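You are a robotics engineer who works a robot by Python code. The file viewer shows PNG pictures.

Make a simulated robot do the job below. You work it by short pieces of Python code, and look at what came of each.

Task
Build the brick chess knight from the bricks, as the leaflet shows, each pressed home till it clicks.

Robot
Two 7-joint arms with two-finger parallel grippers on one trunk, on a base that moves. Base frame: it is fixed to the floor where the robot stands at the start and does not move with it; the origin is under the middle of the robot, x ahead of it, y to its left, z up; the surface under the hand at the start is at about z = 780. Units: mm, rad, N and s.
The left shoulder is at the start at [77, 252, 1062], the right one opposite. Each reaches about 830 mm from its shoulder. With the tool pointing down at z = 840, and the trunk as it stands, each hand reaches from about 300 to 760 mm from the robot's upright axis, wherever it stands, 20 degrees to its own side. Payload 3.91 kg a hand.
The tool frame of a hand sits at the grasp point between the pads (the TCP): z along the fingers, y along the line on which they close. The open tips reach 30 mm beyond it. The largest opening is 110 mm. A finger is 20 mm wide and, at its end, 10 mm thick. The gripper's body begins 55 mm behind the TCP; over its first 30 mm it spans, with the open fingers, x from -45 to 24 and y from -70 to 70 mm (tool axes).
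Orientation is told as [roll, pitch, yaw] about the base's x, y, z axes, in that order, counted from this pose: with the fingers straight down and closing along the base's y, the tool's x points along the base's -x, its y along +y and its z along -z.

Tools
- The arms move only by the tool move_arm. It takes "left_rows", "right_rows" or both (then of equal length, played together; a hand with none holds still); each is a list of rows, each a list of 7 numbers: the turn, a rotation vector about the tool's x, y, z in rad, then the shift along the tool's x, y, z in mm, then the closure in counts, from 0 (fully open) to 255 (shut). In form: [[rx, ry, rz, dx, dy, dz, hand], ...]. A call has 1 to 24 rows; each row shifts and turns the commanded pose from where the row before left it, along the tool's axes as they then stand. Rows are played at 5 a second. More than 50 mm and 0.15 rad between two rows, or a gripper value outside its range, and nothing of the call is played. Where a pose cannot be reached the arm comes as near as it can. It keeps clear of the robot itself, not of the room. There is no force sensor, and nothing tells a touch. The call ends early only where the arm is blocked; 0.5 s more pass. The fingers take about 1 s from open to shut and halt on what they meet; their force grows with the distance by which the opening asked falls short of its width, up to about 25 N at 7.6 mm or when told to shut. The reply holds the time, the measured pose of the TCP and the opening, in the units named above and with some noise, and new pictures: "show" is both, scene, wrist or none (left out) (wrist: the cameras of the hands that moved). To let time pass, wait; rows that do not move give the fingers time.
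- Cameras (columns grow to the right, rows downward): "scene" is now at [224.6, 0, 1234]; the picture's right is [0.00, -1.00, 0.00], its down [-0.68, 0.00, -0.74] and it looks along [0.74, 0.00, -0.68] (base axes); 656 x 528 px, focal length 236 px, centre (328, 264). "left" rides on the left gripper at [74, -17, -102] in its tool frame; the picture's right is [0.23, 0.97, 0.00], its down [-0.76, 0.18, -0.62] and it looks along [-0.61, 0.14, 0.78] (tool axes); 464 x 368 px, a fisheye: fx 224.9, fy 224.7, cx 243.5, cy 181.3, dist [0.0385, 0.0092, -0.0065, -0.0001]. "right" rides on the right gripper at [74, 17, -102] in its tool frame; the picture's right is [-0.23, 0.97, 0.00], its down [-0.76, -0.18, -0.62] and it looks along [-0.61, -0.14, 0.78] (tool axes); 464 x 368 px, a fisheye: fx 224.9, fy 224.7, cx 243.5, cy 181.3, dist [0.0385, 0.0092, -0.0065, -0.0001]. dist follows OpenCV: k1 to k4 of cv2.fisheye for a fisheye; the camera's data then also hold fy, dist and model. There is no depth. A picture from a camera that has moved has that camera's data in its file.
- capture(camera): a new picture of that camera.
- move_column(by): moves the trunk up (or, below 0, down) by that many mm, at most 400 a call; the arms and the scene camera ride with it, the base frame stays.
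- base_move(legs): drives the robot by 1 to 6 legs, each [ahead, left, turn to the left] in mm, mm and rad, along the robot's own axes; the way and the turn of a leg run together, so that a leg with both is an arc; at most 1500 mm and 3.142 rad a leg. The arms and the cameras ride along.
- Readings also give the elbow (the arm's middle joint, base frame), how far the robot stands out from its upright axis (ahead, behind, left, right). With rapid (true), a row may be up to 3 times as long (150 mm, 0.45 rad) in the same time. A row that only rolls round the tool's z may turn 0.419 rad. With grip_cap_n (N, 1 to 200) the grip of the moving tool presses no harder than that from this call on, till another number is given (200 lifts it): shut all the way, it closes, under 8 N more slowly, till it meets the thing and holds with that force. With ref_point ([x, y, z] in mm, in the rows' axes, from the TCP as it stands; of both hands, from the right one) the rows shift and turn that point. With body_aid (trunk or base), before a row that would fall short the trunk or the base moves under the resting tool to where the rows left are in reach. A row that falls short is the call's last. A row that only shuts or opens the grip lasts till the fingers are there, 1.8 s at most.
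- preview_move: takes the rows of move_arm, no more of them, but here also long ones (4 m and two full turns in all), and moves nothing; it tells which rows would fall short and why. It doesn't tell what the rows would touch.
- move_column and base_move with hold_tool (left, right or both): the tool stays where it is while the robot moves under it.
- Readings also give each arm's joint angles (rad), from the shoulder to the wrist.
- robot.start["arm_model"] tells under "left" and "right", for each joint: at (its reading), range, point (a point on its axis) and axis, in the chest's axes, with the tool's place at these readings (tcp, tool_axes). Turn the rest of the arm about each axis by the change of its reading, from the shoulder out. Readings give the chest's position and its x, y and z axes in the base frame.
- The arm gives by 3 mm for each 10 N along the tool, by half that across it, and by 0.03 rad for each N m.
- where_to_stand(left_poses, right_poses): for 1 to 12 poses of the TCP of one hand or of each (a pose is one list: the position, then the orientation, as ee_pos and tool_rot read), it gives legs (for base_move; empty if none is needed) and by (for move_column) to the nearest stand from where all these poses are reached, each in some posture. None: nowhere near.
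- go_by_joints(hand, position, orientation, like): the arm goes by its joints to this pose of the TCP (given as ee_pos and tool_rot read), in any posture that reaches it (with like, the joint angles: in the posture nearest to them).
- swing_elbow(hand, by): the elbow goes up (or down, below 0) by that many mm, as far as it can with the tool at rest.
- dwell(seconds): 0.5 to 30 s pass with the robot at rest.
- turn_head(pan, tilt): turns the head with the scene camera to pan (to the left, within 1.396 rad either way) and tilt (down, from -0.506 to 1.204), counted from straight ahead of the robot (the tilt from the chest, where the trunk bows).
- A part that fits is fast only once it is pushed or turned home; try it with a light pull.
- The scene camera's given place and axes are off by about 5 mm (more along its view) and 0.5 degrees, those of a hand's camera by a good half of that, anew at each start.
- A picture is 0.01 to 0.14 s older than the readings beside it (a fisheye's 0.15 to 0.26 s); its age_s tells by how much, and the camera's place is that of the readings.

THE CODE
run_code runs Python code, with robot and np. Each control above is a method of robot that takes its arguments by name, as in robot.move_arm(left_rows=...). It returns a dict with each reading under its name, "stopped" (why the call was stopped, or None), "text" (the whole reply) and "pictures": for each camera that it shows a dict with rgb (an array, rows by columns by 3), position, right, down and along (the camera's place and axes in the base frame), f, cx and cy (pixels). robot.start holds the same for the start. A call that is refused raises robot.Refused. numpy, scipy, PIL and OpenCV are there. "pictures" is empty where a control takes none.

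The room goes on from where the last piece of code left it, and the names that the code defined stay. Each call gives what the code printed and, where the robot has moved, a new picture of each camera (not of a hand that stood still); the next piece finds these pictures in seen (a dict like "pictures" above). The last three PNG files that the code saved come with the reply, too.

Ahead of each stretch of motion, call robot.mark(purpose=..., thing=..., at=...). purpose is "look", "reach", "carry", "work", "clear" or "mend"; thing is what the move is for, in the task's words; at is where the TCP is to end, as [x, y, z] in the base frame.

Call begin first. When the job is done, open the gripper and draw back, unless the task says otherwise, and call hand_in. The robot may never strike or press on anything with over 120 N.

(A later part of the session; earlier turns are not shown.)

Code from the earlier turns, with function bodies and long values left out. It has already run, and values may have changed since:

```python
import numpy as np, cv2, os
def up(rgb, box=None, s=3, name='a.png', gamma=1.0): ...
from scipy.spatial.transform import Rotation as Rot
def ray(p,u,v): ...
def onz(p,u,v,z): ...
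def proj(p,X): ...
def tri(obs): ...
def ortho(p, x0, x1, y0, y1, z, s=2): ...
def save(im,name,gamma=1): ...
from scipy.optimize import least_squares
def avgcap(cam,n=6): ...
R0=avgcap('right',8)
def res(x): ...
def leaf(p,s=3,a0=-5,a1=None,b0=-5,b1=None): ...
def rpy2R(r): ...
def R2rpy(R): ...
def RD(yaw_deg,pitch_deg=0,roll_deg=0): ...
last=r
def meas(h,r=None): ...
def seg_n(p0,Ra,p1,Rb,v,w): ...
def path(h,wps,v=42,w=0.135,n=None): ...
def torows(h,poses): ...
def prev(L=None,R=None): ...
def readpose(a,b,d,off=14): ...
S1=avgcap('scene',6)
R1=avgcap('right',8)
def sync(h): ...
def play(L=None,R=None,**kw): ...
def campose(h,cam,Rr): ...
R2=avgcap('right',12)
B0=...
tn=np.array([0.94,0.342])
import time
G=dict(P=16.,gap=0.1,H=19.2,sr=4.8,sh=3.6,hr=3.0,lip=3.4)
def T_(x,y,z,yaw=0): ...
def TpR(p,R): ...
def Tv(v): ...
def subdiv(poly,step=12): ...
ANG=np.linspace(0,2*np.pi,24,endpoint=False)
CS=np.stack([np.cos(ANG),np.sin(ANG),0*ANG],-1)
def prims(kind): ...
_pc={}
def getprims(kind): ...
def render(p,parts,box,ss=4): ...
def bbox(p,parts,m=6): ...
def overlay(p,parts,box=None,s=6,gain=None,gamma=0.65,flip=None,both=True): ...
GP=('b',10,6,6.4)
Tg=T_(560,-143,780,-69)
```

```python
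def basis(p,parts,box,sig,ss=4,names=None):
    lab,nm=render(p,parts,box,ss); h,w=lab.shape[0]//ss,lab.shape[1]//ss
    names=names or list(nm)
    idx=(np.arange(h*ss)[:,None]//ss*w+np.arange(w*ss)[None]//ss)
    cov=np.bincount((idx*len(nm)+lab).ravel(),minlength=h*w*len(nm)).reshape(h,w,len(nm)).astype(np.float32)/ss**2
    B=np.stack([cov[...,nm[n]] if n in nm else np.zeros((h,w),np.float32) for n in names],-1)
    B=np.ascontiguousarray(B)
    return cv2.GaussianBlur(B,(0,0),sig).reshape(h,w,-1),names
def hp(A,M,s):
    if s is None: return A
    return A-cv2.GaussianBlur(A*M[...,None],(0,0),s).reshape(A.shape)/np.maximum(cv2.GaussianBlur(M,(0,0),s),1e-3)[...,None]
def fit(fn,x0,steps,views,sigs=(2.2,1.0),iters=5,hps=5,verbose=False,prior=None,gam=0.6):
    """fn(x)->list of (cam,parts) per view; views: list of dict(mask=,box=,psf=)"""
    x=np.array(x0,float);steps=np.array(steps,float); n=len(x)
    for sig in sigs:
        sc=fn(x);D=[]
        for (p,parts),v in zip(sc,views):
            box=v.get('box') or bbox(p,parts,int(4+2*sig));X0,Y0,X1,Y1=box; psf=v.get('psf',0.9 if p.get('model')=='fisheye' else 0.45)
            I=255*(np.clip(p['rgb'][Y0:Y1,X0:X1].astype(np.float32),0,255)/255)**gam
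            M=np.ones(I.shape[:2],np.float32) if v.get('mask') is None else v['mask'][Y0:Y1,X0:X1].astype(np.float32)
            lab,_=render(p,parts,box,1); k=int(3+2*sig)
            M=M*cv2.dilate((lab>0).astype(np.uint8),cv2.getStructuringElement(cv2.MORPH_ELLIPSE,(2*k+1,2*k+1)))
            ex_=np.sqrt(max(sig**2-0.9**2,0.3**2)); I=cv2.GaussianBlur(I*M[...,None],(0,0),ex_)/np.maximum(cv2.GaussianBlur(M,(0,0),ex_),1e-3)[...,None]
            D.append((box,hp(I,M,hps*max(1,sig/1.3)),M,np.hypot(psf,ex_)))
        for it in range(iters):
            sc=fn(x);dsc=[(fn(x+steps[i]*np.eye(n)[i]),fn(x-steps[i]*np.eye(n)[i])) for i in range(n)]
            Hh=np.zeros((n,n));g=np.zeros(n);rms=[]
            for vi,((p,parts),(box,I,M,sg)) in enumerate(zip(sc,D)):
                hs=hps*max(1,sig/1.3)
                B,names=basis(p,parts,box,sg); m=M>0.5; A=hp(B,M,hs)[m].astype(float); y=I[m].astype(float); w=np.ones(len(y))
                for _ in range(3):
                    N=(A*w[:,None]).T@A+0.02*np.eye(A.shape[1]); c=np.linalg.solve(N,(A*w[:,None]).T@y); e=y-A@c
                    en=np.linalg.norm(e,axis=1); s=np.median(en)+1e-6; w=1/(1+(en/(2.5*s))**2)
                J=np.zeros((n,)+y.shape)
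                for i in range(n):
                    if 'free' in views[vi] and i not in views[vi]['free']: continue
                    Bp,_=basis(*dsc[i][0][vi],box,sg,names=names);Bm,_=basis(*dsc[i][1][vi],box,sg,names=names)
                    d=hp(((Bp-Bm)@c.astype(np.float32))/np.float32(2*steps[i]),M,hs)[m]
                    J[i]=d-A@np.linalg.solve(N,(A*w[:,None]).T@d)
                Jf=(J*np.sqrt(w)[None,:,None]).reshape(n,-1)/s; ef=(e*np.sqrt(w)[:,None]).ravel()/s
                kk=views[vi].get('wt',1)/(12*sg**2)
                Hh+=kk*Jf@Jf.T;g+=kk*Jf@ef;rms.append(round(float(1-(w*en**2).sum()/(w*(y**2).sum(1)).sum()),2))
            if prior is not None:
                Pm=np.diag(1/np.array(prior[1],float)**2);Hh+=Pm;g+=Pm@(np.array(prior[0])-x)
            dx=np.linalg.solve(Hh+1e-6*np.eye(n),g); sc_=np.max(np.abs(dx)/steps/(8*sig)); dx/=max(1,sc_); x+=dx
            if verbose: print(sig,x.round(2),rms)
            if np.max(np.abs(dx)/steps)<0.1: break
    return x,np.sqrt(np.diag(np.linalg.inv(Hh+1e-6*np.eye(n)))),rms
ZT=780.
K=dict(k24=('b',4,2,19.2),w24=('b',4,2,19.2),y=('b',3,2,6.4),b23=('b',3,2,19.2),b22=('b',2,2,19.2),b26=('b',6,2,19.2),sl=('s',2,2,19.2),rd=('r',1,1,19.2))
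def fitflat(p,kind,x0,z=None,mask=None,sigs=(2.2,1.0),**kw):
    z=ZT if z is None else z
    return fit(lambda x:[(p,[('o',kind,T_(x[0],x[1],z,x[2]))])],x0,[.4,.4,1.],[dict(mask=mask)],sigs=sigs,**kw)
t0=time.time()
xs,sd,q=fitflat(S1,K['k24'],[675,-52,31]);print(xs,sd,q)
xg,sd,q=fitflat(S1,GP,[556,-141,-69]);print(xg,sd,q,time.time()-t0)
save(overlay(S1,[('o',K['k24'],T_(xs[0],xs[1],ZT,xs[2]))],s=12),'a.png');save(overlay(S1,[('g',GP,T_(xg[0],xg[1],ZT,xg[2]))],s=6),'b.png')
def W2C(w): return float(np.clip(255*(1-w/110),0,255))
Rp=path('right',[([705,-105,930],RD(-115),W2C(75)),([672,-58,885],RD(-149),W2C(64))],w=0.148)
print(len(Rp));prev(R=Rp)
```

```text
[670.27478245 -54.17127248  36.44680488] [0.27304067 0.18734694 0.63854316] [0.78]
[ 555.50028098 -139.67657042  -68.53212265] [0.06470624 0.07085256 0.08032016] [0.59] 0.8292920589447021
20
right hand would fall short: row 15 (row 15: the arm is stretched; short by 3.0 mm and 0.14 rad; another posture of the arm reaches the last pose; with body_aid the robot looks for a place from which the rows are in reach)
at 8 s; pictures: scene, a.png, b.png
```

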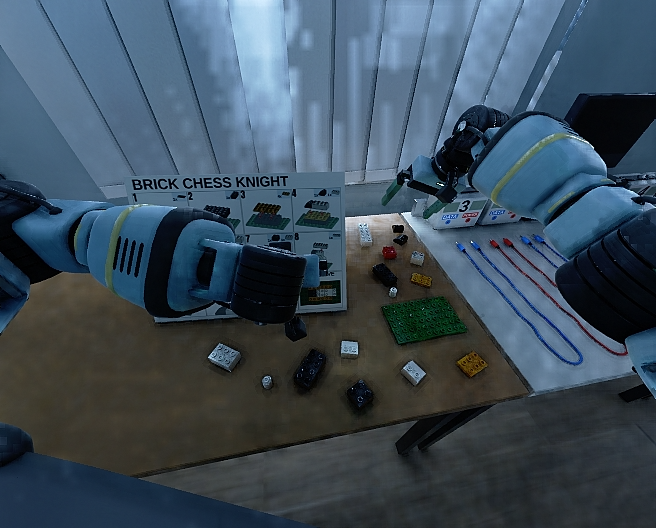

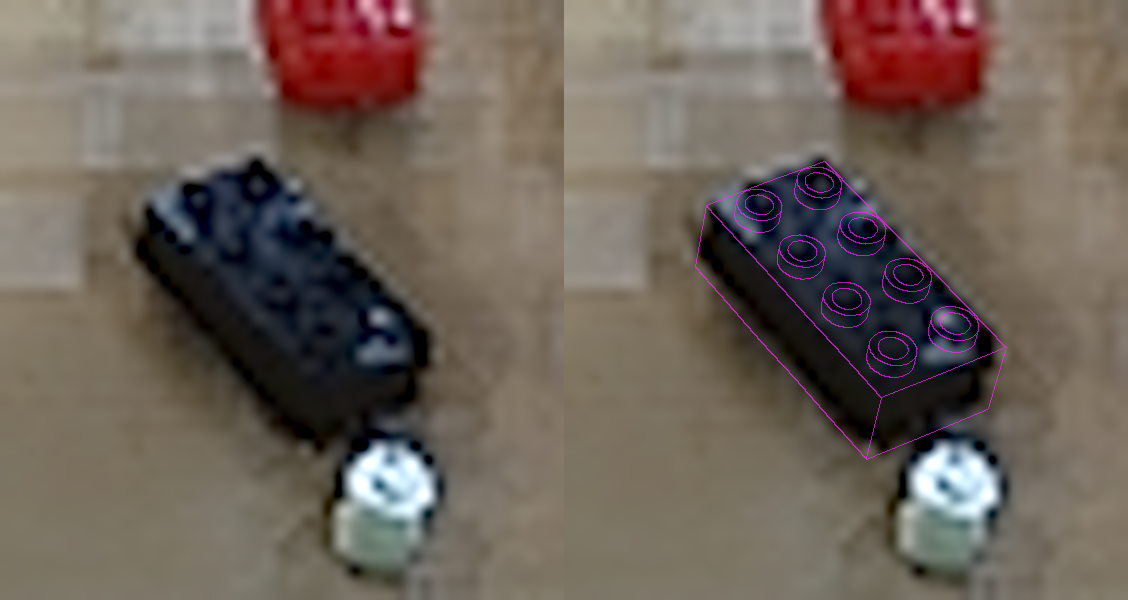

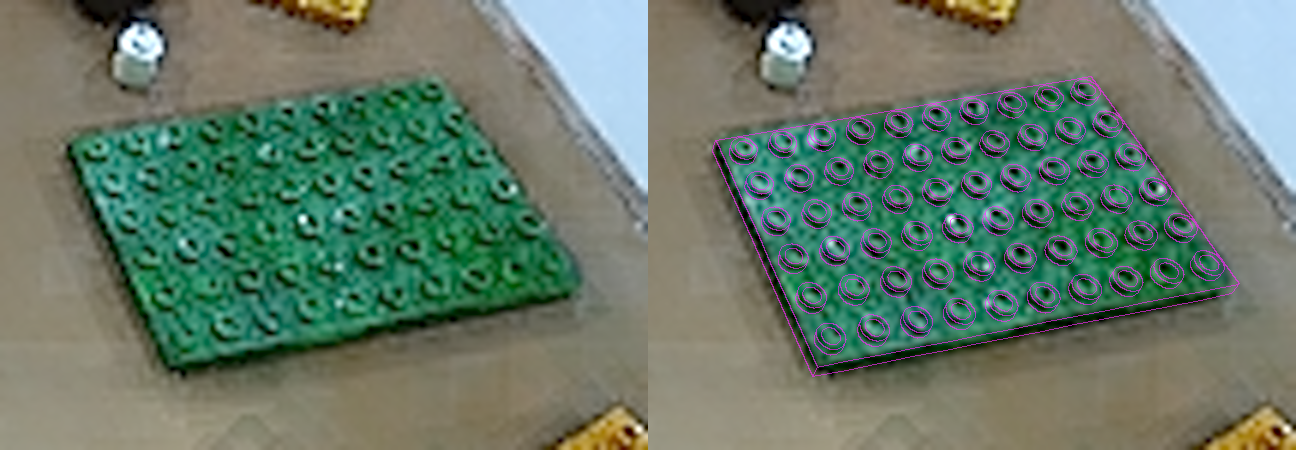

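```python
Rp=path('right',[([690,-110,935],RD(-60,-3,3),W2C(90)),([672,-90,910],RD(-115),W2C(75)),([668,-58,880],RD(-144),W2C(64))],w=0.148)
o=robot.preview_move(right_rows=torows('right',Rp));print(len(Rp),o['text'])
if 'every row' in o['text']:
    robot.mark(purpose="reach",thing="black 2x4 brick",at=[668,-58,816])
    play(R=Rp)
    R3=avgcap('right',14)
    save(cv2.resize(R3['rgb'][:250],None,fx=3,fy=3,interpolation=cv2.INTER_CUBIC)[::-1,::-1],'a.png',0.6)
```

```text
20 every row is in reach
right t 12.4 pos [668.8 -56.7 878.2] err [ 0.8  1.3 -1.8] rpy [-1.000e-01 -1.000e-01 -1.439e+02] rerr [0.06 0.11 0.07] w 64.1 q [2.129, 0.012, -1.522, 0.689, -1.611, 1.6, 0.045]
at 12 s; pictures: scene, right, a.png
```

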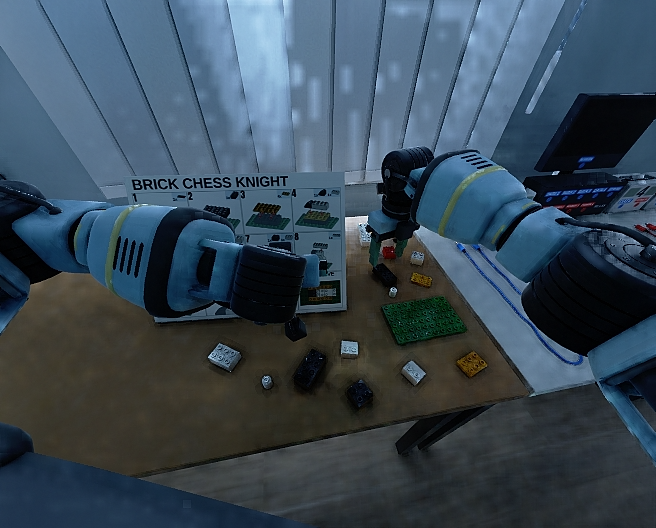

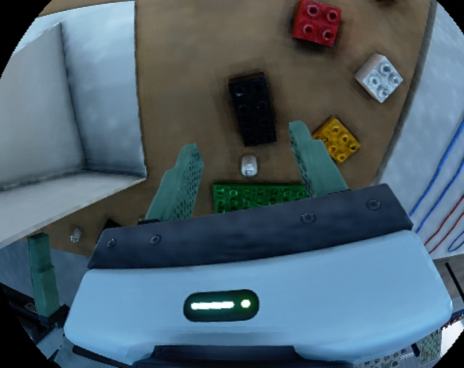

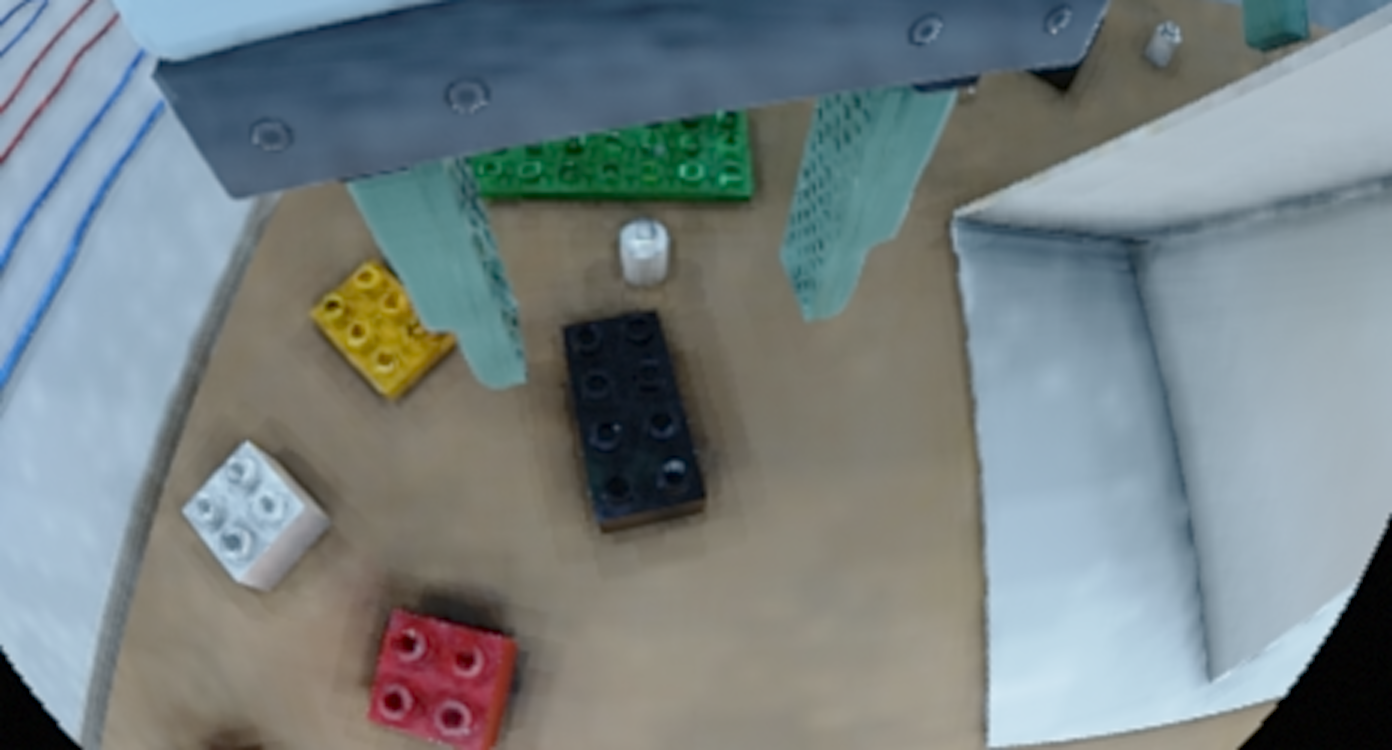

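```python
def camT(p):
    M=np.stack([p['right'],p['down'],p['along']],1).astype(float); U,_,Vt=np.linalg.svd(M); return TpR(np.array(p['position'],float),U@Vt)
def withT(p,T):
    q=dict(p);q['position']=T[:3,3];q['right']=T[:3,0];q['down']=T[:3,1];q['along']=T[:3,2];return q
inv=np.linalg.inv
Tn=[inv(TpR(*meas('right')))@camT(R3), inv(TpR(robot.start['right_ee_pos'],rpy2R(robot.start['right_tool_rot'])))@camT(R0), inv(TpR([489.1,-266.8,970.4],rpy2R([0.002,0.002,0.351])))@camT(R1)]
for T in Tn: print(T[:3].round(4).tolist())
TN={'right':TpR(np.mean([T[:3,3] for T in Tn],0),Rot.from_matrix([T[:3,:3] for T in Tn]).mean().as_matrix())}
CAL={'right':np.zeros(6),'left':np.zeros(6),'scene':np.zeros(6)}
def cal(p,name,c=None): return withT(p,camT(p)@Tv(CAL[name] if c is None else c))
def toolT(p,h='right'): return camT(p)@inv(TN[h])
BODY=np.zeros((368,464),np.uint8); cv2.fillPoly(BODY,[np.array([[0,368],[0,260],[60,250],[98,220],[200,212],[300,198],[385,178],[408,178],[420,225],[464,260],[464,368]])],1)
yy,xx=np.mgrid[:368,:464]; VIG=np.hypot(xx-243.5,yy-181.3)>246
def fingermask(w,h='right',m=1.5):
    c=withT(R3,TN[h]@Tv(CAL[h])); M=np.zeros((368,464),np.uint8)
    for s in(-1,1):
        for (z0,z1,t0,t1,hw) in((30+m,5,10,12,10),(8,-56,17,20,12)):
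            X=np.array([[x,s*y,z] for x in(-hw-m,hw+m) for z,t in((z0,t0),((z0+z1)/2,(t0+t1)/2),(z1,t1)) for y in(w/2-m,w/2+t+m)])
            cv2.fillConvexPoly(M,cv2.convexHull(np.round(proj(c,X)).astype(np.int32)),1)
    return M
def hmask(w,m=1.5): return ((fingermask(w,m=m)+BODY+VIG)==0).astype(np.float32)
def showmask(p,M,name,s=3):
    im=255*(np.clip(p['rgb'],0,255)/255)**.6; im=cv2.resize(im.astype(np.float32),None,fx=s,fy=s,interpolation=cv2.INTER_CUBIC)
    Mm=cv2.resize(M,None,fx=s,fy=s,interpolation=cv2.INTER_NEAREST); e=cv2.morphologyEx(Mm,cv2.MORPH_GRADIENT,np.ones((2,2)))>0; im[e]=[255,0,0]; save(im[:260*s][::-1,::-1],name)
showmask(R3,hmask(64.1),'a.png');showmask(R2,hmask(110),'b.png')
save(ortho(R3,560,860,-220,160,799,3.3),'c.png',0.6)
```

```text
[[-0.2262, -0.761, -0.608, 72.8974], [0.9741, -0.178, -0.1395, 19.324], [-0.002, -0.6238, 0.7816, -101.3118]]
[[-0.2282, -0.7628, -0.6051, 73.2135], [0.9736, -0.1798, -0.1405, 16.325], [-0.0016, -0.6212, 0.7837, -101.563]]
[[-0.2265, -0.763, -0.6054, 71.7472], [0.974, -0.1774, -0.1408, 14.7909], [0.0, -0.6215, 0.7834, -100.6273]]
at 12 s; pictures: a.png, b.png, c.png
```

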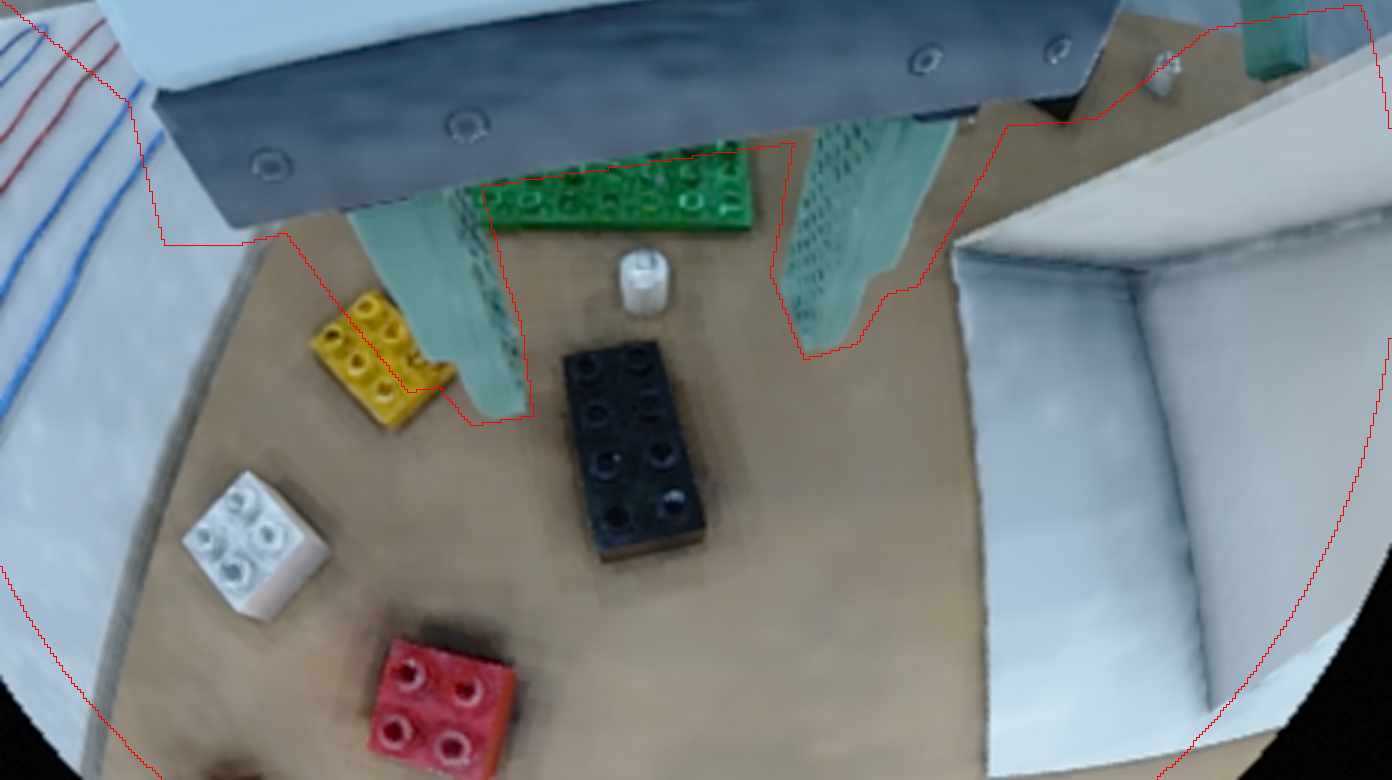

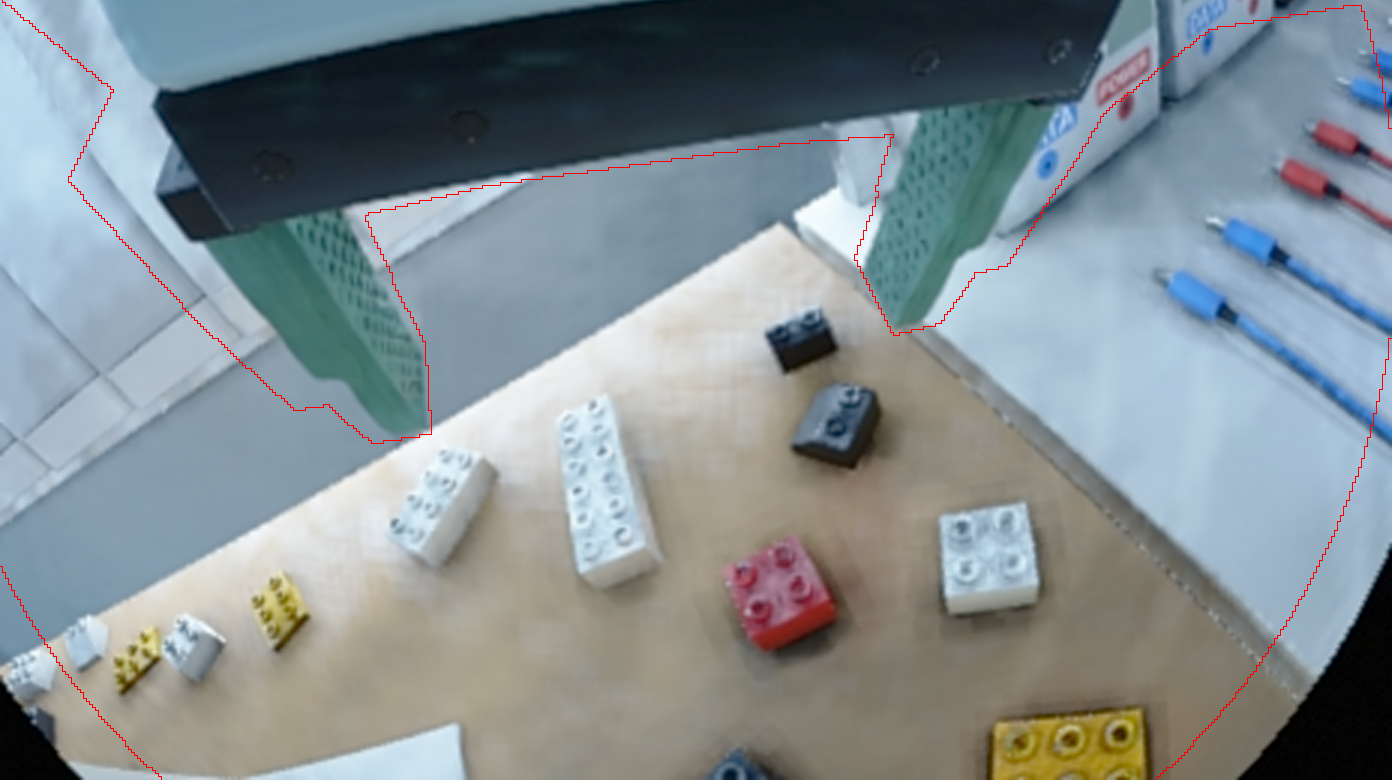

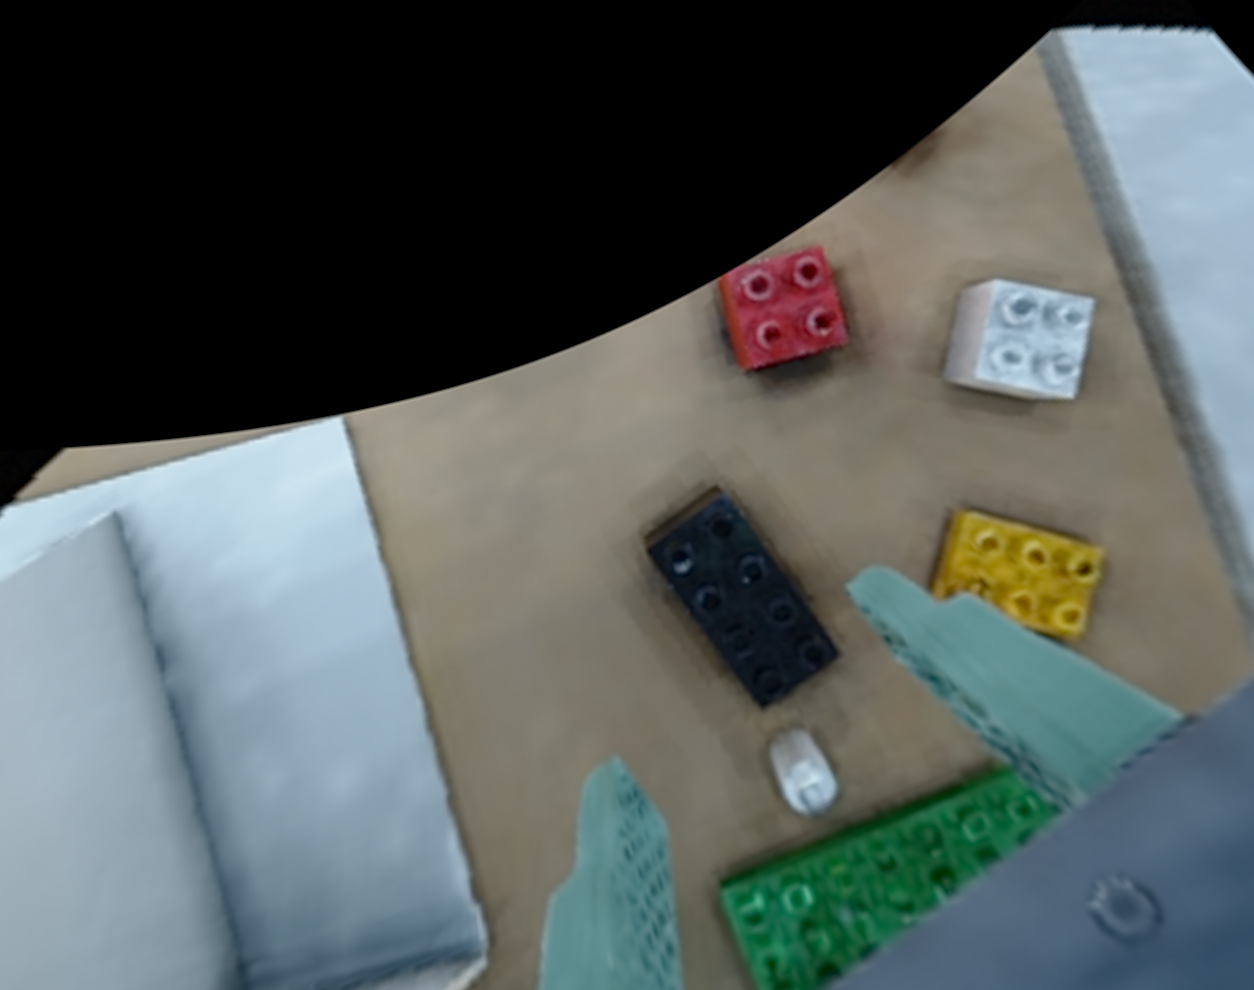

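```python
AM=robot.start['arm_model']
def fk(h,q,allp=False):
    m=AM[h];T=np.eye(4);pts=[];axs=[]
    for i in range(7):
        a=np.array(m['axis'][i]);a/=np.linalg.norm(a);p=np.array(m['point'][i])
        pts.append(T[:3,:3]@p+T[:3,3]);axs.append(T[:3,:3]@a)
        Rm=Rot.from_rotvec(a*(q[i]-m['at'][i])).as_matrix();T=T@TpR(p-Rm@p,Rm)
    M=np.array(m['tool_axes']).T;U,_,Vt=np.linalg.svd(M)
    T=T@TpR(m['tcp'],U@Vt)
    return (T,np.array(pts),np.array(axs)) if allp else T
def chestT(r=None):
    r=r or last;M=np.array(r['chest axes']).T;U,_,Vt=np.linalg.svd(M);return TpR(r['chest position'],U@Vt)
Tc=chestT()
Tnom=TpR([74,17,-102.],TN['right'][:3,:3])
VW={'R0':(R0,TpR([351.6,-102.8,1106.9],rpy2R([-0.001,-0.002,-0.001])),[2.379,0.454,-1.044,2.028,-1.049,2.011,-1.388],110),
 'R1':(R1,TpR([489.1,-266.8,970.4],rpy2R([0.002,0.002,0.351])),[2.258,0.927,-1.433,1.883,-1.421,1.773,-2.517],110),
 'R2':(R2,TpR([761.7,-100.3,957.1],rpy2R(np.radians([20.1,-20.,5.2]))),[2.187,0.077,-1.335,0.436,-1.506,1.302,-2.958],110),
 'R3':(R3,TpR(*meas('right')),last['right_joint angles'],64.1)}
for n,(p,T,q,w) in VW.items():
    a=camT(p)@inv(Tnom);b=Tc@fk('right',q)
    print(n,'cam-read',(a[:3,3]-T[:3,3]).round(1),np.degrees(Rot.from_matrix(a[:3,:3]@T[:3,:3].T).as_rotvec()).round(2),'fk-read',(b[:3,3]-T[:3,3]).round(1),np.degrees(Rot.from_matrix(b[:3,:3]@T[:3,:3].T).as_rotvec()).round(2))
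print([robot.capture(camera='right')['pictures']['right']['position'] for i in range(3)],seen['right']['position'],last['chest position'])
OBJ={'g':(GP,[553,-148,-68.5]),'red':(K['b22'],[765,-78,15]),'w22a':(K['b22'],[756,-153,-9]),'y2':(K['y'],[678,-151,74]),'k24b':(K['k24'],[677,-65,35]),
     'y1':(K['y'],[461,-228,-53]),'ws2':(K['sl'],[425,-118,-40]),'k22':(K['b22'],[372,-23,42]),'k24a':(K['k24'],[400,70,-17]),'w26':(K['b26'],[843,3,12]),'w24':(K['w24'],[850,95,-30])}
OBS=[];ims=[]
for vn,ons in dict(R0=['g','y1','k22','k24a','y2'],R1=['g','y1','k22'],R2=['red','w22a','w26','y2'],R3=['red','w22a','y2','k24b','g']).items():
    p,T,q,w=VW[vn]
    for on in ons:
        kind,x0=OBJ[on]
        x,sd,qq=fitflat(p,kind,x0,mask=hmask(w),sigs=(3,1.8,1.0));print(vn,on,x.round(1),sd.round(2),qq)
        OBS.append((vn,on,x,sd)); o=overlay(p,[('o',kind,T_(x[0],x[1],ZT,x[2]))],s=6,both=False); ims.append(o)
def tile(ims,w=270,nc=5):
    o=[]
    for im in ims:
        s=w/max(im.shape[:2]);t=cv2.resize(np.ascontiguousarray(im),None,fx=s,fy=s,interpolation=cv2.INTER_AREA if s<1 else cv2.INTER_LINEAR);c=np.zeros((w,w,3),np.float32);c[:t.shape[0],:t.shape[1]]=t[:w,:w];o.append(c)
    while len(o)%nc:o.append(np.zeros((w,w,3),np.float32))
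    return np.vstack([np.hstack(o[i:i+nc]) for i in range(0,len(o),nc)])
save(tile(ims),'a.png')
```

```text
R0 cam-read [ 0.6 -0.7 -0.5] [ 0.04  0.07 -0.07] fk-read [-0.8 -0.3 -1.8] [-0.09  0.11  0.03]
R1 cam-read [ 2.8 -1.4 -1.4] [-0.08  0.04  0.03] fk-read [ 1.2 -1.5 -1.6] [0.01 0.07 0.07]
R2 cam-read [ 0.4 -0.1  0.6] [ 0.07 -0.09 -0.06] fk-read [-0.1 -0.8  0.9] [ 0.03 -0.05 -0.14]
R3 cam-read [ 0.3 -2.7 -0.5] [-0.09  0.09  0.05] fk-read [-0.9 -0.7 -0.1] [-0.11  0.02  0.1 ]
[array([739.3, -29.5, 979.4]), array([739.3, -29.5, 979.4]), array([739.3, -29.5, 979.4])] [739.3 -29.5 979.4] [60.0, -0.1, 1072.2]
R0 g [ 552.1 -149.5  -67.7] [0.16 0.16 0.17] [0.72]
R0 y1 [ 462.8 -231.9  -52.3] [0.33 0.35 1.06] [0.73]
R0 k22 [370.5 -26.7  46.2] [0.42 0.38 1.12] [0.7]
R0 k24a [395.3  67.  -18.7] [0.32 0.24 0.65] [0.73]
R0 y2 [ 671.3 -159.6   74.8] [0.5  0.53 1.19] [0.81]
R1 g [ 554.4 -153.8  -67.8] [0.08 0.1  0.09] [0.68]
R1 y1 [ 466.7 -235.9  -52.3] [0.18 0.21 0.46] [0.68]
R1 k22 [372.4 -32.7  45.8] [0.13 0.2  0.76] [0.9]
R2 red [769.7 -78.2  14.8] [0.26 0.15 0.89] [0.54]
R2 w22a [ 756.7 -152.5  -10.6] [0.17 0.17 0.74] [0.6]
R2 w26 [841.6  -1.4  13.6] [0.16 0.13 0.24] [0.63]
R2 y2 [ 683.2 -157.9   74.6] [0.19 0.2  0.63] [0.47]
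R3 red [767.2 -77.9  14.3] [0.12 0.11 0.5 ] [0.48]
R3 w22a [ 756.8 -152.2  -10.6] [0.09 0.11 0.39] [0.77]
R3 y2 [ 682.  -156.9   75.7] [0.17 0.16 0.56] [0.71]
R3 k24b [678.2 -65.   34.8] [0.09 0.08 0.19] [0.77]
R3 g [ 564.5 -150.9  -68. ] [0.2  0.21 0.23] [0.68]
at 12 s; pictures: a.png
```

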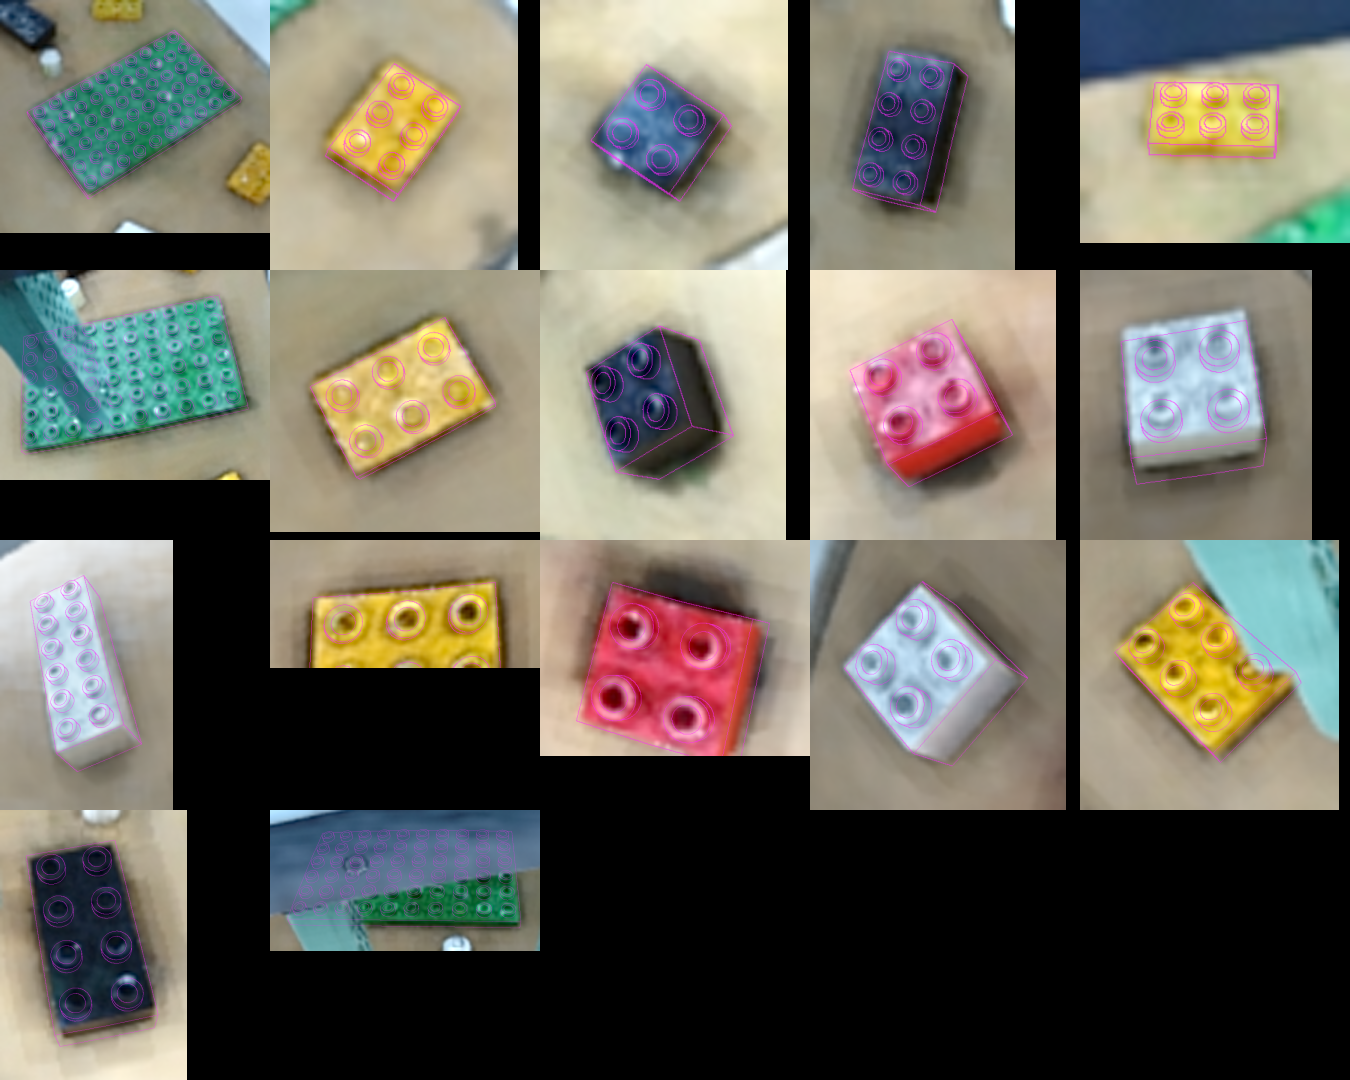

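```python
def setG(**kw): G.update(kw)
_render=render
def render(p,parts,box,ss=4):
    if 'G' in p:
        old=dict(G);G.update(p['G'])
        try: return _render(p,parts,box,ss)
        finally: G.update(old)
    return _render(p,parts,box,ss)
ims=[]
for vn,on in [('R3','w22a'),('R3','k24b'),('R3','red'),('R2','w22a'),('R2','red'),('R2','w26'),('R3','y2'),('R1','k22')]:
    p,T,q,w=VW[vn];kind=OBJ[on][0];x0=[o[2] for o in OBS if o[:2]==(vn,on)][0]
    def fn(x):
        pp=dict(p);pp['G']=dict(sr=x[5],sh=x[6],hr=x[7])
        return [(pp,[('o',kind[:3]+(x[4],),T_(x[0],x[1],x[3]-x[4],x[2]))])]
    xx0=[*x0,ZT+kind[3],kind[3],4.8,3.6,3.0]
    x,sd,qq=fit(fn,xx0,[.4,.4,1,1.5,1,.3,.6,.3],[dict(mask=hmask(w))],sigs=(1.5,.95),iters=8,prior=(xx0,[20,20,20,10,5,1,2,1]))
    print(vn,on,x.round(1),sd.round(2),qq); ims.append(overlay(*fn(x)[0],s=9,both=False))
save(tile(ims,340,4),'a.png')
```

```text
R3 w22a [ 757.9 -156.   -11.2  794.1   13.8    5.9    3.7    2. ] [0.11 0.47 0.4  0.7  0.6  0.16 0.36 0.23] [0.84]
R3 k24b [675.7 -66.4  35.4 793.2  19.6   4.2   3.4   3.3] [0.19 0.12 0.17 0.47 1.18 0.28 0.57 0.26] [0.81]
R3 red [768.5 -80.1  15.  791.4  19.3   4.6   4.6   2.5] [0.2  0.33 0.37 1.29 1.78 0.2  0.78 0.15] [0.62]
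R2 w22a [ 763.  -153.9  -11.4  793.    15.9    5.5    4.1    2.1] [0.47 0.16 0.41 1.04 0.83 0.24 0.83 0.35] [0.81]
R2 red [770.9 -77.   15.4 797.7  21.5   4.6   3.3   2.6] [0.58 0.33 0.59 1.37 1.32 0.25 0.99 0.43] [0.61]
R2 w26 [ 8.432e+02 -2.000e-01  1.320e+01  7.962e+02  3.290e+01  4.500e+00
  5.000e+00  3.000e+00] [0.33 0.25 0.22 0.53 1.92 0.25 0.41 0.26] [0.66]
R3 y2 [ 682.2 -158.    75.6  784.2    6.5    4.9    5.2    2.7] [0.16 0.34 0.44 0.62 0.71 0.34 0.56 0.31] [0.73]
R1 k22 [372.8 -35.   46.2 803.   20.7   3.9   4.6   2.6] [0.15 0.48 0.6  0.48 0.46 0.33 0.54 0.31] [0.91]
at 12 s; pictures: a.png
```

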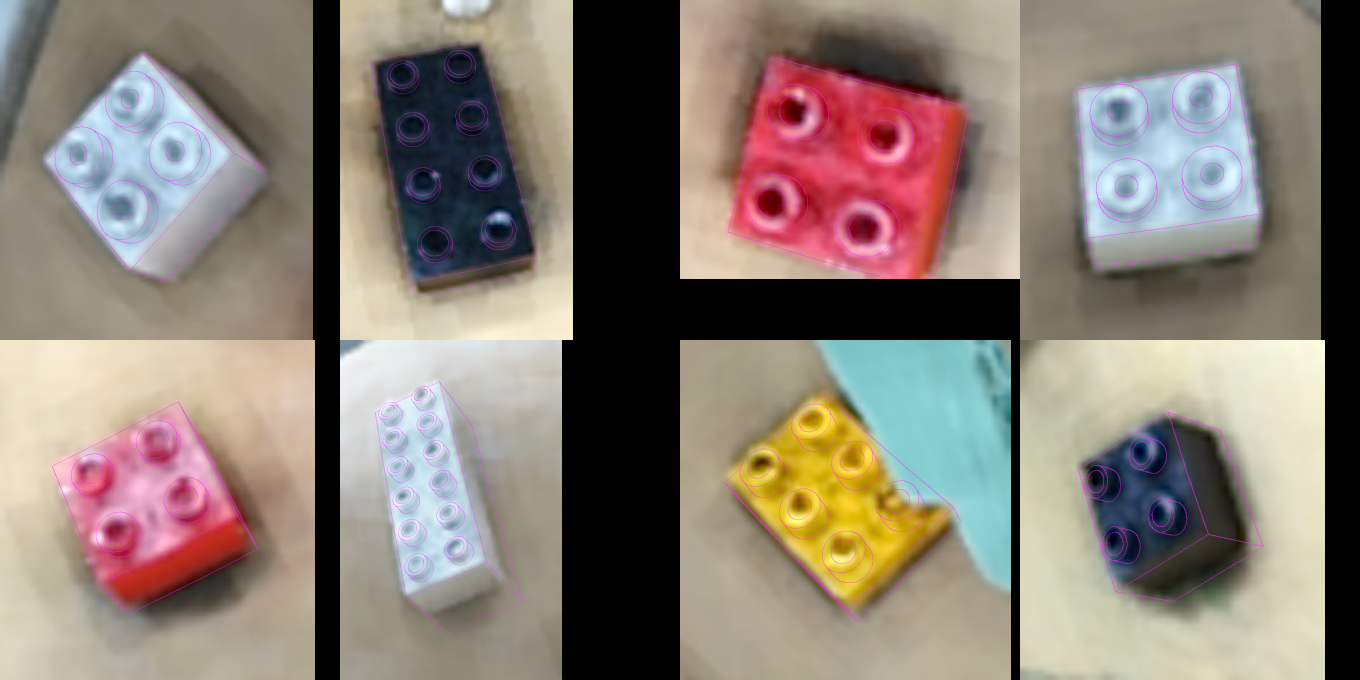

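```python
G.update(sr=4.7,sh=4.4,hr=2.8)
def _render(p,parts,box,ss=4):
    x0,y0,x1,y1=box; lab=np.zeros(((y1-y0)*ss,(x1-x0)*ss),np.uint8); names={'bg':0}; C=np.array(p['position'])
    def px(X): return np.round(((proj(p,X)-[x0,y0]+0.5)*ss-0.5)*16).astype(np.int32)
    def L(n): return names.setdefault(n,len(names))
    order=sorted(parts,key=lambda q:(q[0].startswith('H'),round(q[2][2,3]/3),-np.linalg.norm(q[2][:2,3]-C[:2])))
    for name,kind,T in order:
        F,st=getprims(kind);Rm=T[:3,:3];t=T[:3,3]
        if name[0]=='o':
            a,b=kind[1]*8.,kind[2]*8.
            for d in(7,2.5):
                if kind[0]=='r': cv2.fillPoly(lab,[px(CS*(8+d)@Rm.T+t)],L(name+':h%g'%d),shift=4);continue
                cs=np.array([[1,1,0],[-1,1,0],[-1,-1,0],[1,-1,0.]])
                for j in range(4):
                    q=np.array([cs[j]*[a-1,b-1,0],cs[j]*[a+d,b+d,0],cs[(j+1)%4]*[a+d,b+d,0],cs[(j+1)%4]*[a-1,b-1,0]])
                    cv2.fillPoly(lab,[px(subdiv(q)@Rm.T+t)],L(name+':h%d%g'%(j,d)),shift=4)
        for poly,n,fn in F:
            X=poly@Rm.T+t
            if (Rm@n)@(C-X[0])>0: cv2.fillPoly(lab,[px(X)],L(name+':'+fn),shift=4)
        Sx=st@Rm.T+t; up_=Rm[:,2]*G['sh']; ring=CS@Rm.T
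        Sx=Sx[np.argsort(-np.linalg.norm(Sx-C,axis=1))]
        b=px(Sx[:,None]+ring*G['sr']);tp=px(Sx[:,None]+up_+ring*G['sr']);hl=px(Sx[:,None]+up_+ring*G['hr']);hb=px(Sx[:,None]+ring*G['hr'])
        ls,lt,lh,lb=L(name+':ss'),L(name+':st'),L(name+':sh'),L(name+':sb')
        for i in range(len(Sx)):
            cv2.fillConvexPoly(lab,cv2.convexHull(np.vstack([b[i],tp[i]])),ls,shift=4)
            cv2.fillConvexPoly(lab,tp[i],lt,shift=4); cv2.fillConvexPoly(lab,hl[i],lh,shift=4)
            ar,q=cv2.intersectConvexConvex(cv2.convexHull(hl[i]).astype(np.float32),cv2.convexHull(hb[i]).astype(np.float32))
            if ar>0 and q is not None: cv2.fillConvexPoly(lab,np.round(q).astype(np.int32),lb,shift=4)
    if p.get('nohalo'):
        for n,l in names.items():
            if ':h' in n: lab[lab==l]=0
    return lab,names
_ov=overlay
def overlay(p,parts,**kw):
    q=dict(p);q['nohalo']=1;return _ov(q,parts,**kw)
def fitz(p,kind,x0,z0,mask,zs=8,sigs=(2,1.0)):
    xx=[*x0[:3],z0]
    return fit(lambda x:[(p,[('o',kind,T_(x[0],x[1],x[3],x[2]))])],xx,[.4,.4,1.,1.],[dict(mask=mask)],sigs=sigs,iters=7,prior=(xx,[50,50,50,zs]))
OB2=[];ims=[]
for vn,on,x0,_ in OBS:
    p,T,q,w=VW[vn];kind=OBJ[on][0]
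    x,sd,qq=fitz(p,kind,x0,778,hmask(w),zs=3);print(vn,on,x.round(1),sd.round(2),qq)
    OB2.append((vn,on,x));ims.append(overlay(p,[('o',kind,T_(x[0],x[1],x[3],x[2]))],s=6,both=False))
save(tile(ims),'a.png')
```

```text
R0 g [ 553.5 -150.   -67.7  778.1] [0.22 0.15 0.15 0.43] [0.76]
R0 y1 [ 464.  -232.7  -52.   778.6] [0.25 0.28 0.61 0.59] [0.83]
R0 k22 [370.4 -25.   49.9 778.5] [0.61 0.5  1.04 1.68] [0.74]
R0 k24a [397.3  66.8 -18.7 780.3] [0.46 0.47 0.61 1.21] [0.8]
R0 y2 [ 674.5 -160.    74.7  776.3] [0.61 0.38 0.89 0.86] [0.85]
R1 g [ 557.3 -151.7  -67.8  773.5] [0.11 0.1  0.06 0.24] [0.8]
R1 y1 [ 466.9 -235.6  -52.3  780.5] [0.09 0.08 0.18 0.38] [0.86]
R1 k22 [372.3 -29.1  44.5 777.7] [0.15 0.55 0.45 0.7 ] [0.93]
R2 red [771.6 -76.2  15.9 776.5] [0.34 0.2  0.38 0.79] [0.8]
R2 w22a [ 761.9 -153.6  -11.8  776.1] [0.34 0.1  0.29 0.85] [0.87]
R2 w26 [844.4   0.9  13.4 775.8] [0.26 0.2  0.19 0.38] [0.73]
R2 y2 [ 683.7 -158.7   74.7  777.6] [0.14 0.15 0.32 0.65] [0.76]
R3 red [768.4 -80.1  15.  772.7] [0.12 0.19 0.27 0.74] [0.72]
R3 w22a [ 758.  -156.2  -11.2  774.9] [0.08 0.32 0.27 0.45] [0.84]
R3 y2 [ 680.9 -158.6   75.2  776.9] [0.14 0.29 0.33 0.49] [0.83]
R3 k24b [674.9 -66.7  35.8 772.2] [0.2  0.11 0.15 0.46] [0.84]
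R3 g [ 558.8 -152.8  -68.2  773.1] [0.43 0.24 0.17 0.56] [0.73]
at 12 s; pictures: a.png
```

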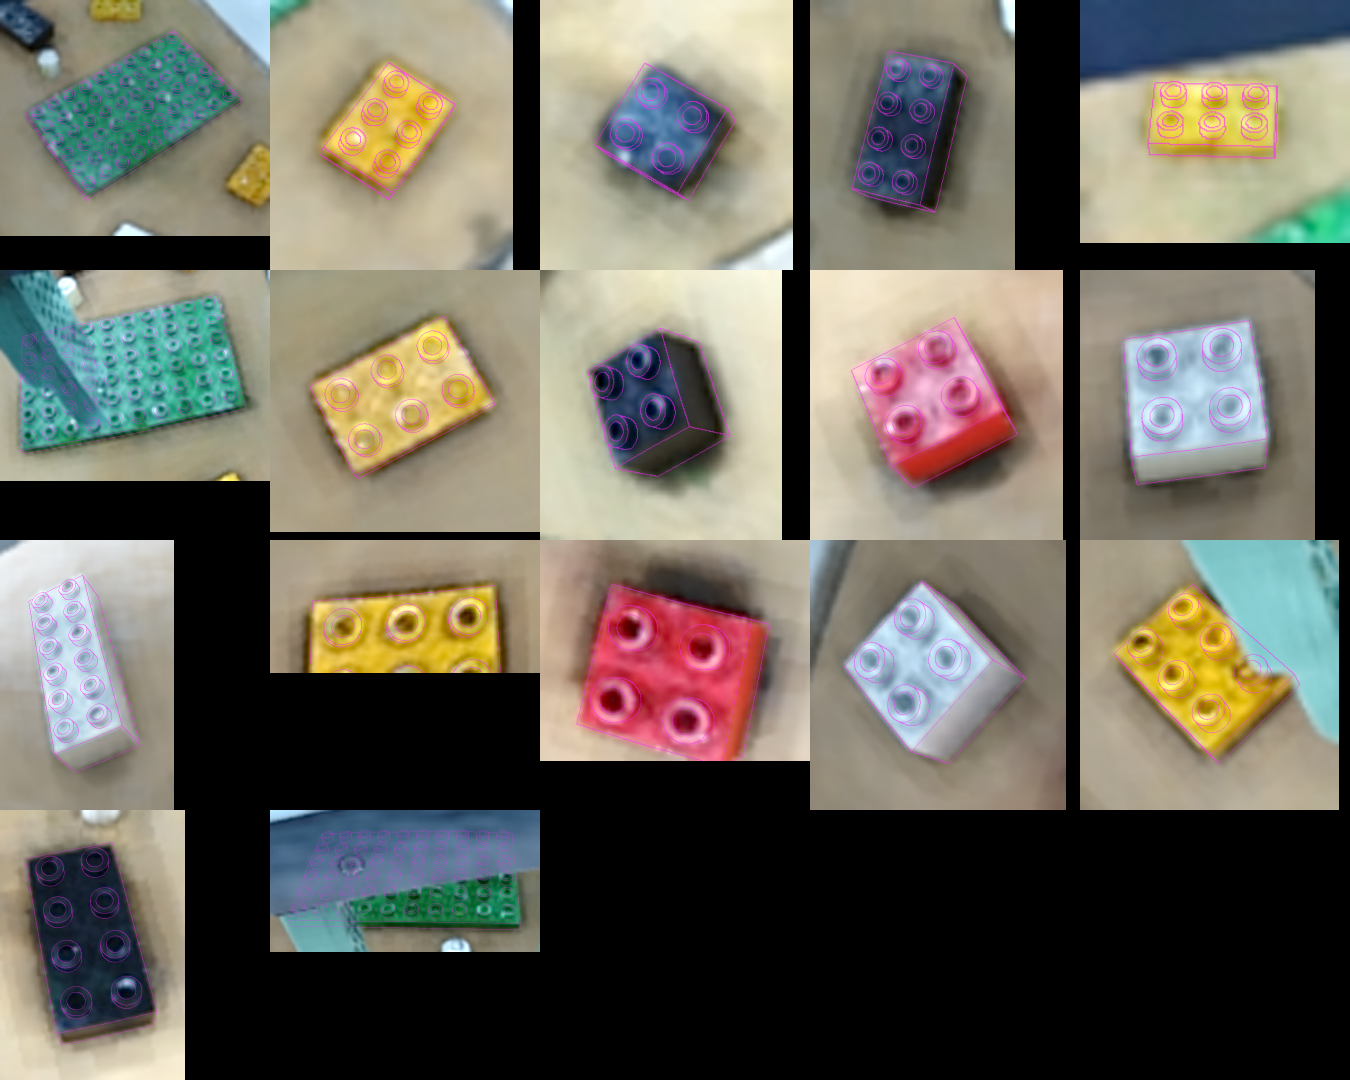

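```python
def corners(kind,s=1):
    a,b,h=kind[1]*8*s,kind[2]*8*s,kind[3]*s;return np.array([[a,b,h],[-a,b,h],[-a,-b,h],[a,-b,h]])
def tf(T,X): return np.asarray(X)@T[:3,:3].T+T[:3,3]
ons=sorted({o[1] for o in OB2})
for src in('given','tcp','fk'):
  for ssd in (1e-5,0.03):
    def base(vn):
        p,T,q,w=VW[vn]
        return camT(p) if src=='given' else (T if src=='tcp' else Tc@fk('right',q))@Tnom
    def res(v):
        c=v[:6];z=v[6];s=v[7];r=[c[:3]/3,c[3:]/0.4,[(s-1)/ssd]]
        for vn,on,x in OB2:
            p=VW[vn][0];kind=OBJ[on][0];o=v[8+3*ons.index(on):][:3]
            uv=proj(p,tf(T_(x[0],x[1],x[3],x[2]),corners(kind)))
            e=proj(withT(p,base(vn)@Tv(c)),tf(T_(o[0],o[1],z,o[2]),corners(kind,s)))-uv
            r.append(e.ravel()/0.5)
        return np.concatenate(r)
    v0=np.concatenate([np.zeros(6),[777,1]]+[[o[2][:3] for o in OB2 if o[1]==on][0] for on in ons])
    r_=least_squares(res,v0,loss='soft_l1');sd=np.sqrt(np.diag(inv(r_.jac.T@r_.jac)))
    print(src,round(r_.cost,1),r_.x[:8].round(3),sd[:8].round(2),'k24b',r_.x[8+3*ons.index('k24b'):][:3].round(1),'g',r_.x[8+3*ons.index('g'):][:3].round(1))
```

```text
given 26.8 [-6.53000e-01  3.98900e+00 -8.78600e+00 -4.82000e-01  1.80000e-02
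  3.81000e-01  7.84165e+02  1.00000e+00] [0.67 1.4  1.04 0.1  0.1  0.13 1.9  0.  ] k24b [676.1 -65.9  35.5] g [ 558.5 -151.8  -68.3]
given 19.9 [-2.12000e+00 -5.33000e-01 -5.10300e+00 -3.36000e-01  1.15000e-01
  1.10000e-01  7.74883e+02  1.01600e+00] [0.78 1.7  1.34 0.1  0.1  0.14 2.96 0.  ] k24b [676.1 -64.5  35.7] g [ 557.5 -152.   -68. ]
tcp 38.6 [ 9.20000e-02  5.61100e+00 -8.60600e+00 -3.43000e-01  6.00000e-03
  7.96000e-01  7.86362e+02  1.00000e+00] [0.73 1.63 1.22 0.1  0.11 0.14 2.22 0.  ] k24b [675.7 -64.3  35.1] g [ 557.7 -149.1  -68.7]
tcp 38.3 [-3.17000e-01  4.47700e+00 -7.66300e+00 -3.03000e-01  3.50000e-02
  7.32000e-01  7.83995e+02  1.00400e+00] [0.9  2.16 1.7  0.11 0.11 0.16 3.72 0.01] k24b [675.7 -64.   35.2] g [ 557.4 -149.2  -68.6]
fk 28.5 [ 6.1900e-01  3.6230e+00 -9.3860e+00 -6.8800e-01 -3.6000e-02  6.1500e-01
  7.8545e+02  1.0000e+00] [0.68 1.47 1.09 0.1  0.1  0.14 2.   0.  ] k24b [675.6 -65.1  35.3] g [ 557.3 -150.6  -68.5]
fk 23.1 [-5.62000e-01 -2.13000e-01 -6.23100e+00 -5.51000e-01  3.50000e-02
  3.60000e-01  7.77394e+02  1.01500e+00] [0.78 1.73 1.37 0.1  0.1  0.15 3.01 0.  ] k24b [675.5 -63.9  35.5] g [ 556.4 -151.   -68.2]
at 12 s; pictures: none, as the robot has not moved
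```

```python
def crop(p,cx,cy,r=22,s=14,pts=None,gamma=0.7,lines=None):
    x0,y0=int(cx-r),int(cy-r); im=p['rgb'][y0:y0+2*r,x0:x0+2*r].astype(np.float32)
    im=np.clip(cv2.resize(im,None,fx=s,fy=s,interpolation=cv2.INTER_CUBIC),0,255); im=np.ascontiguousarray(255*np.clip(im/np.percentile(im,99.8),0,1)**gamma)
    for u in range(x0,x0+2*r):
        if u%5==0: X=int((u-x0+.5)*s);cv2.line(im,(X,0),(X,8),(255,255,0),1);cv2.putText(im,str(u),(X-12,22),0,0.4,(255,255,0),1)
    for v in range(y0,y0+2*r):
        if v%5==0: Y=int((v-y0+.5)*s);cv2.line(im,(0,Y),(8,Y),(255,255,0),1);cv2.putText(im,str(v),(10,Y+4),0,0.4,(255,255,0),1)
    for l in (lines or []): cv2.polylines(im,[np.round((l-[x0,y0]+.5)*s).astype(np.int32)],False,(255,0,255),1)
    return im
def fingerlines(w,s,c=np.zeros(6)):
    cam=withT(R3,Tnom@Tv(c))
    return [proj(cam,np.array([[10,s*w/2,z] for z in(-20,0,15,30)]+[[-10,s*w/2,z] for z in(30,15,0,-20)])),proj(cam,np.array([[10,s*w/2,30],[10,s*(w/2+10),30],[10,s*(w/2+10),10]]))]
ims=[]
for p,w in((R2,110),(R3,64.1)):
    row=[]
    for s in(-1,1):
        l=fingerlines(w,s);c=l[0][3:5].mean(0)+[s*4,6];row.append(crop(p,*c,r=24,s=13,lines=l))
    ims.append(np.hstack(row))
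save(np.vstack(ims),'a.png')
```

```text
at 12 s; pictures: a.png
```

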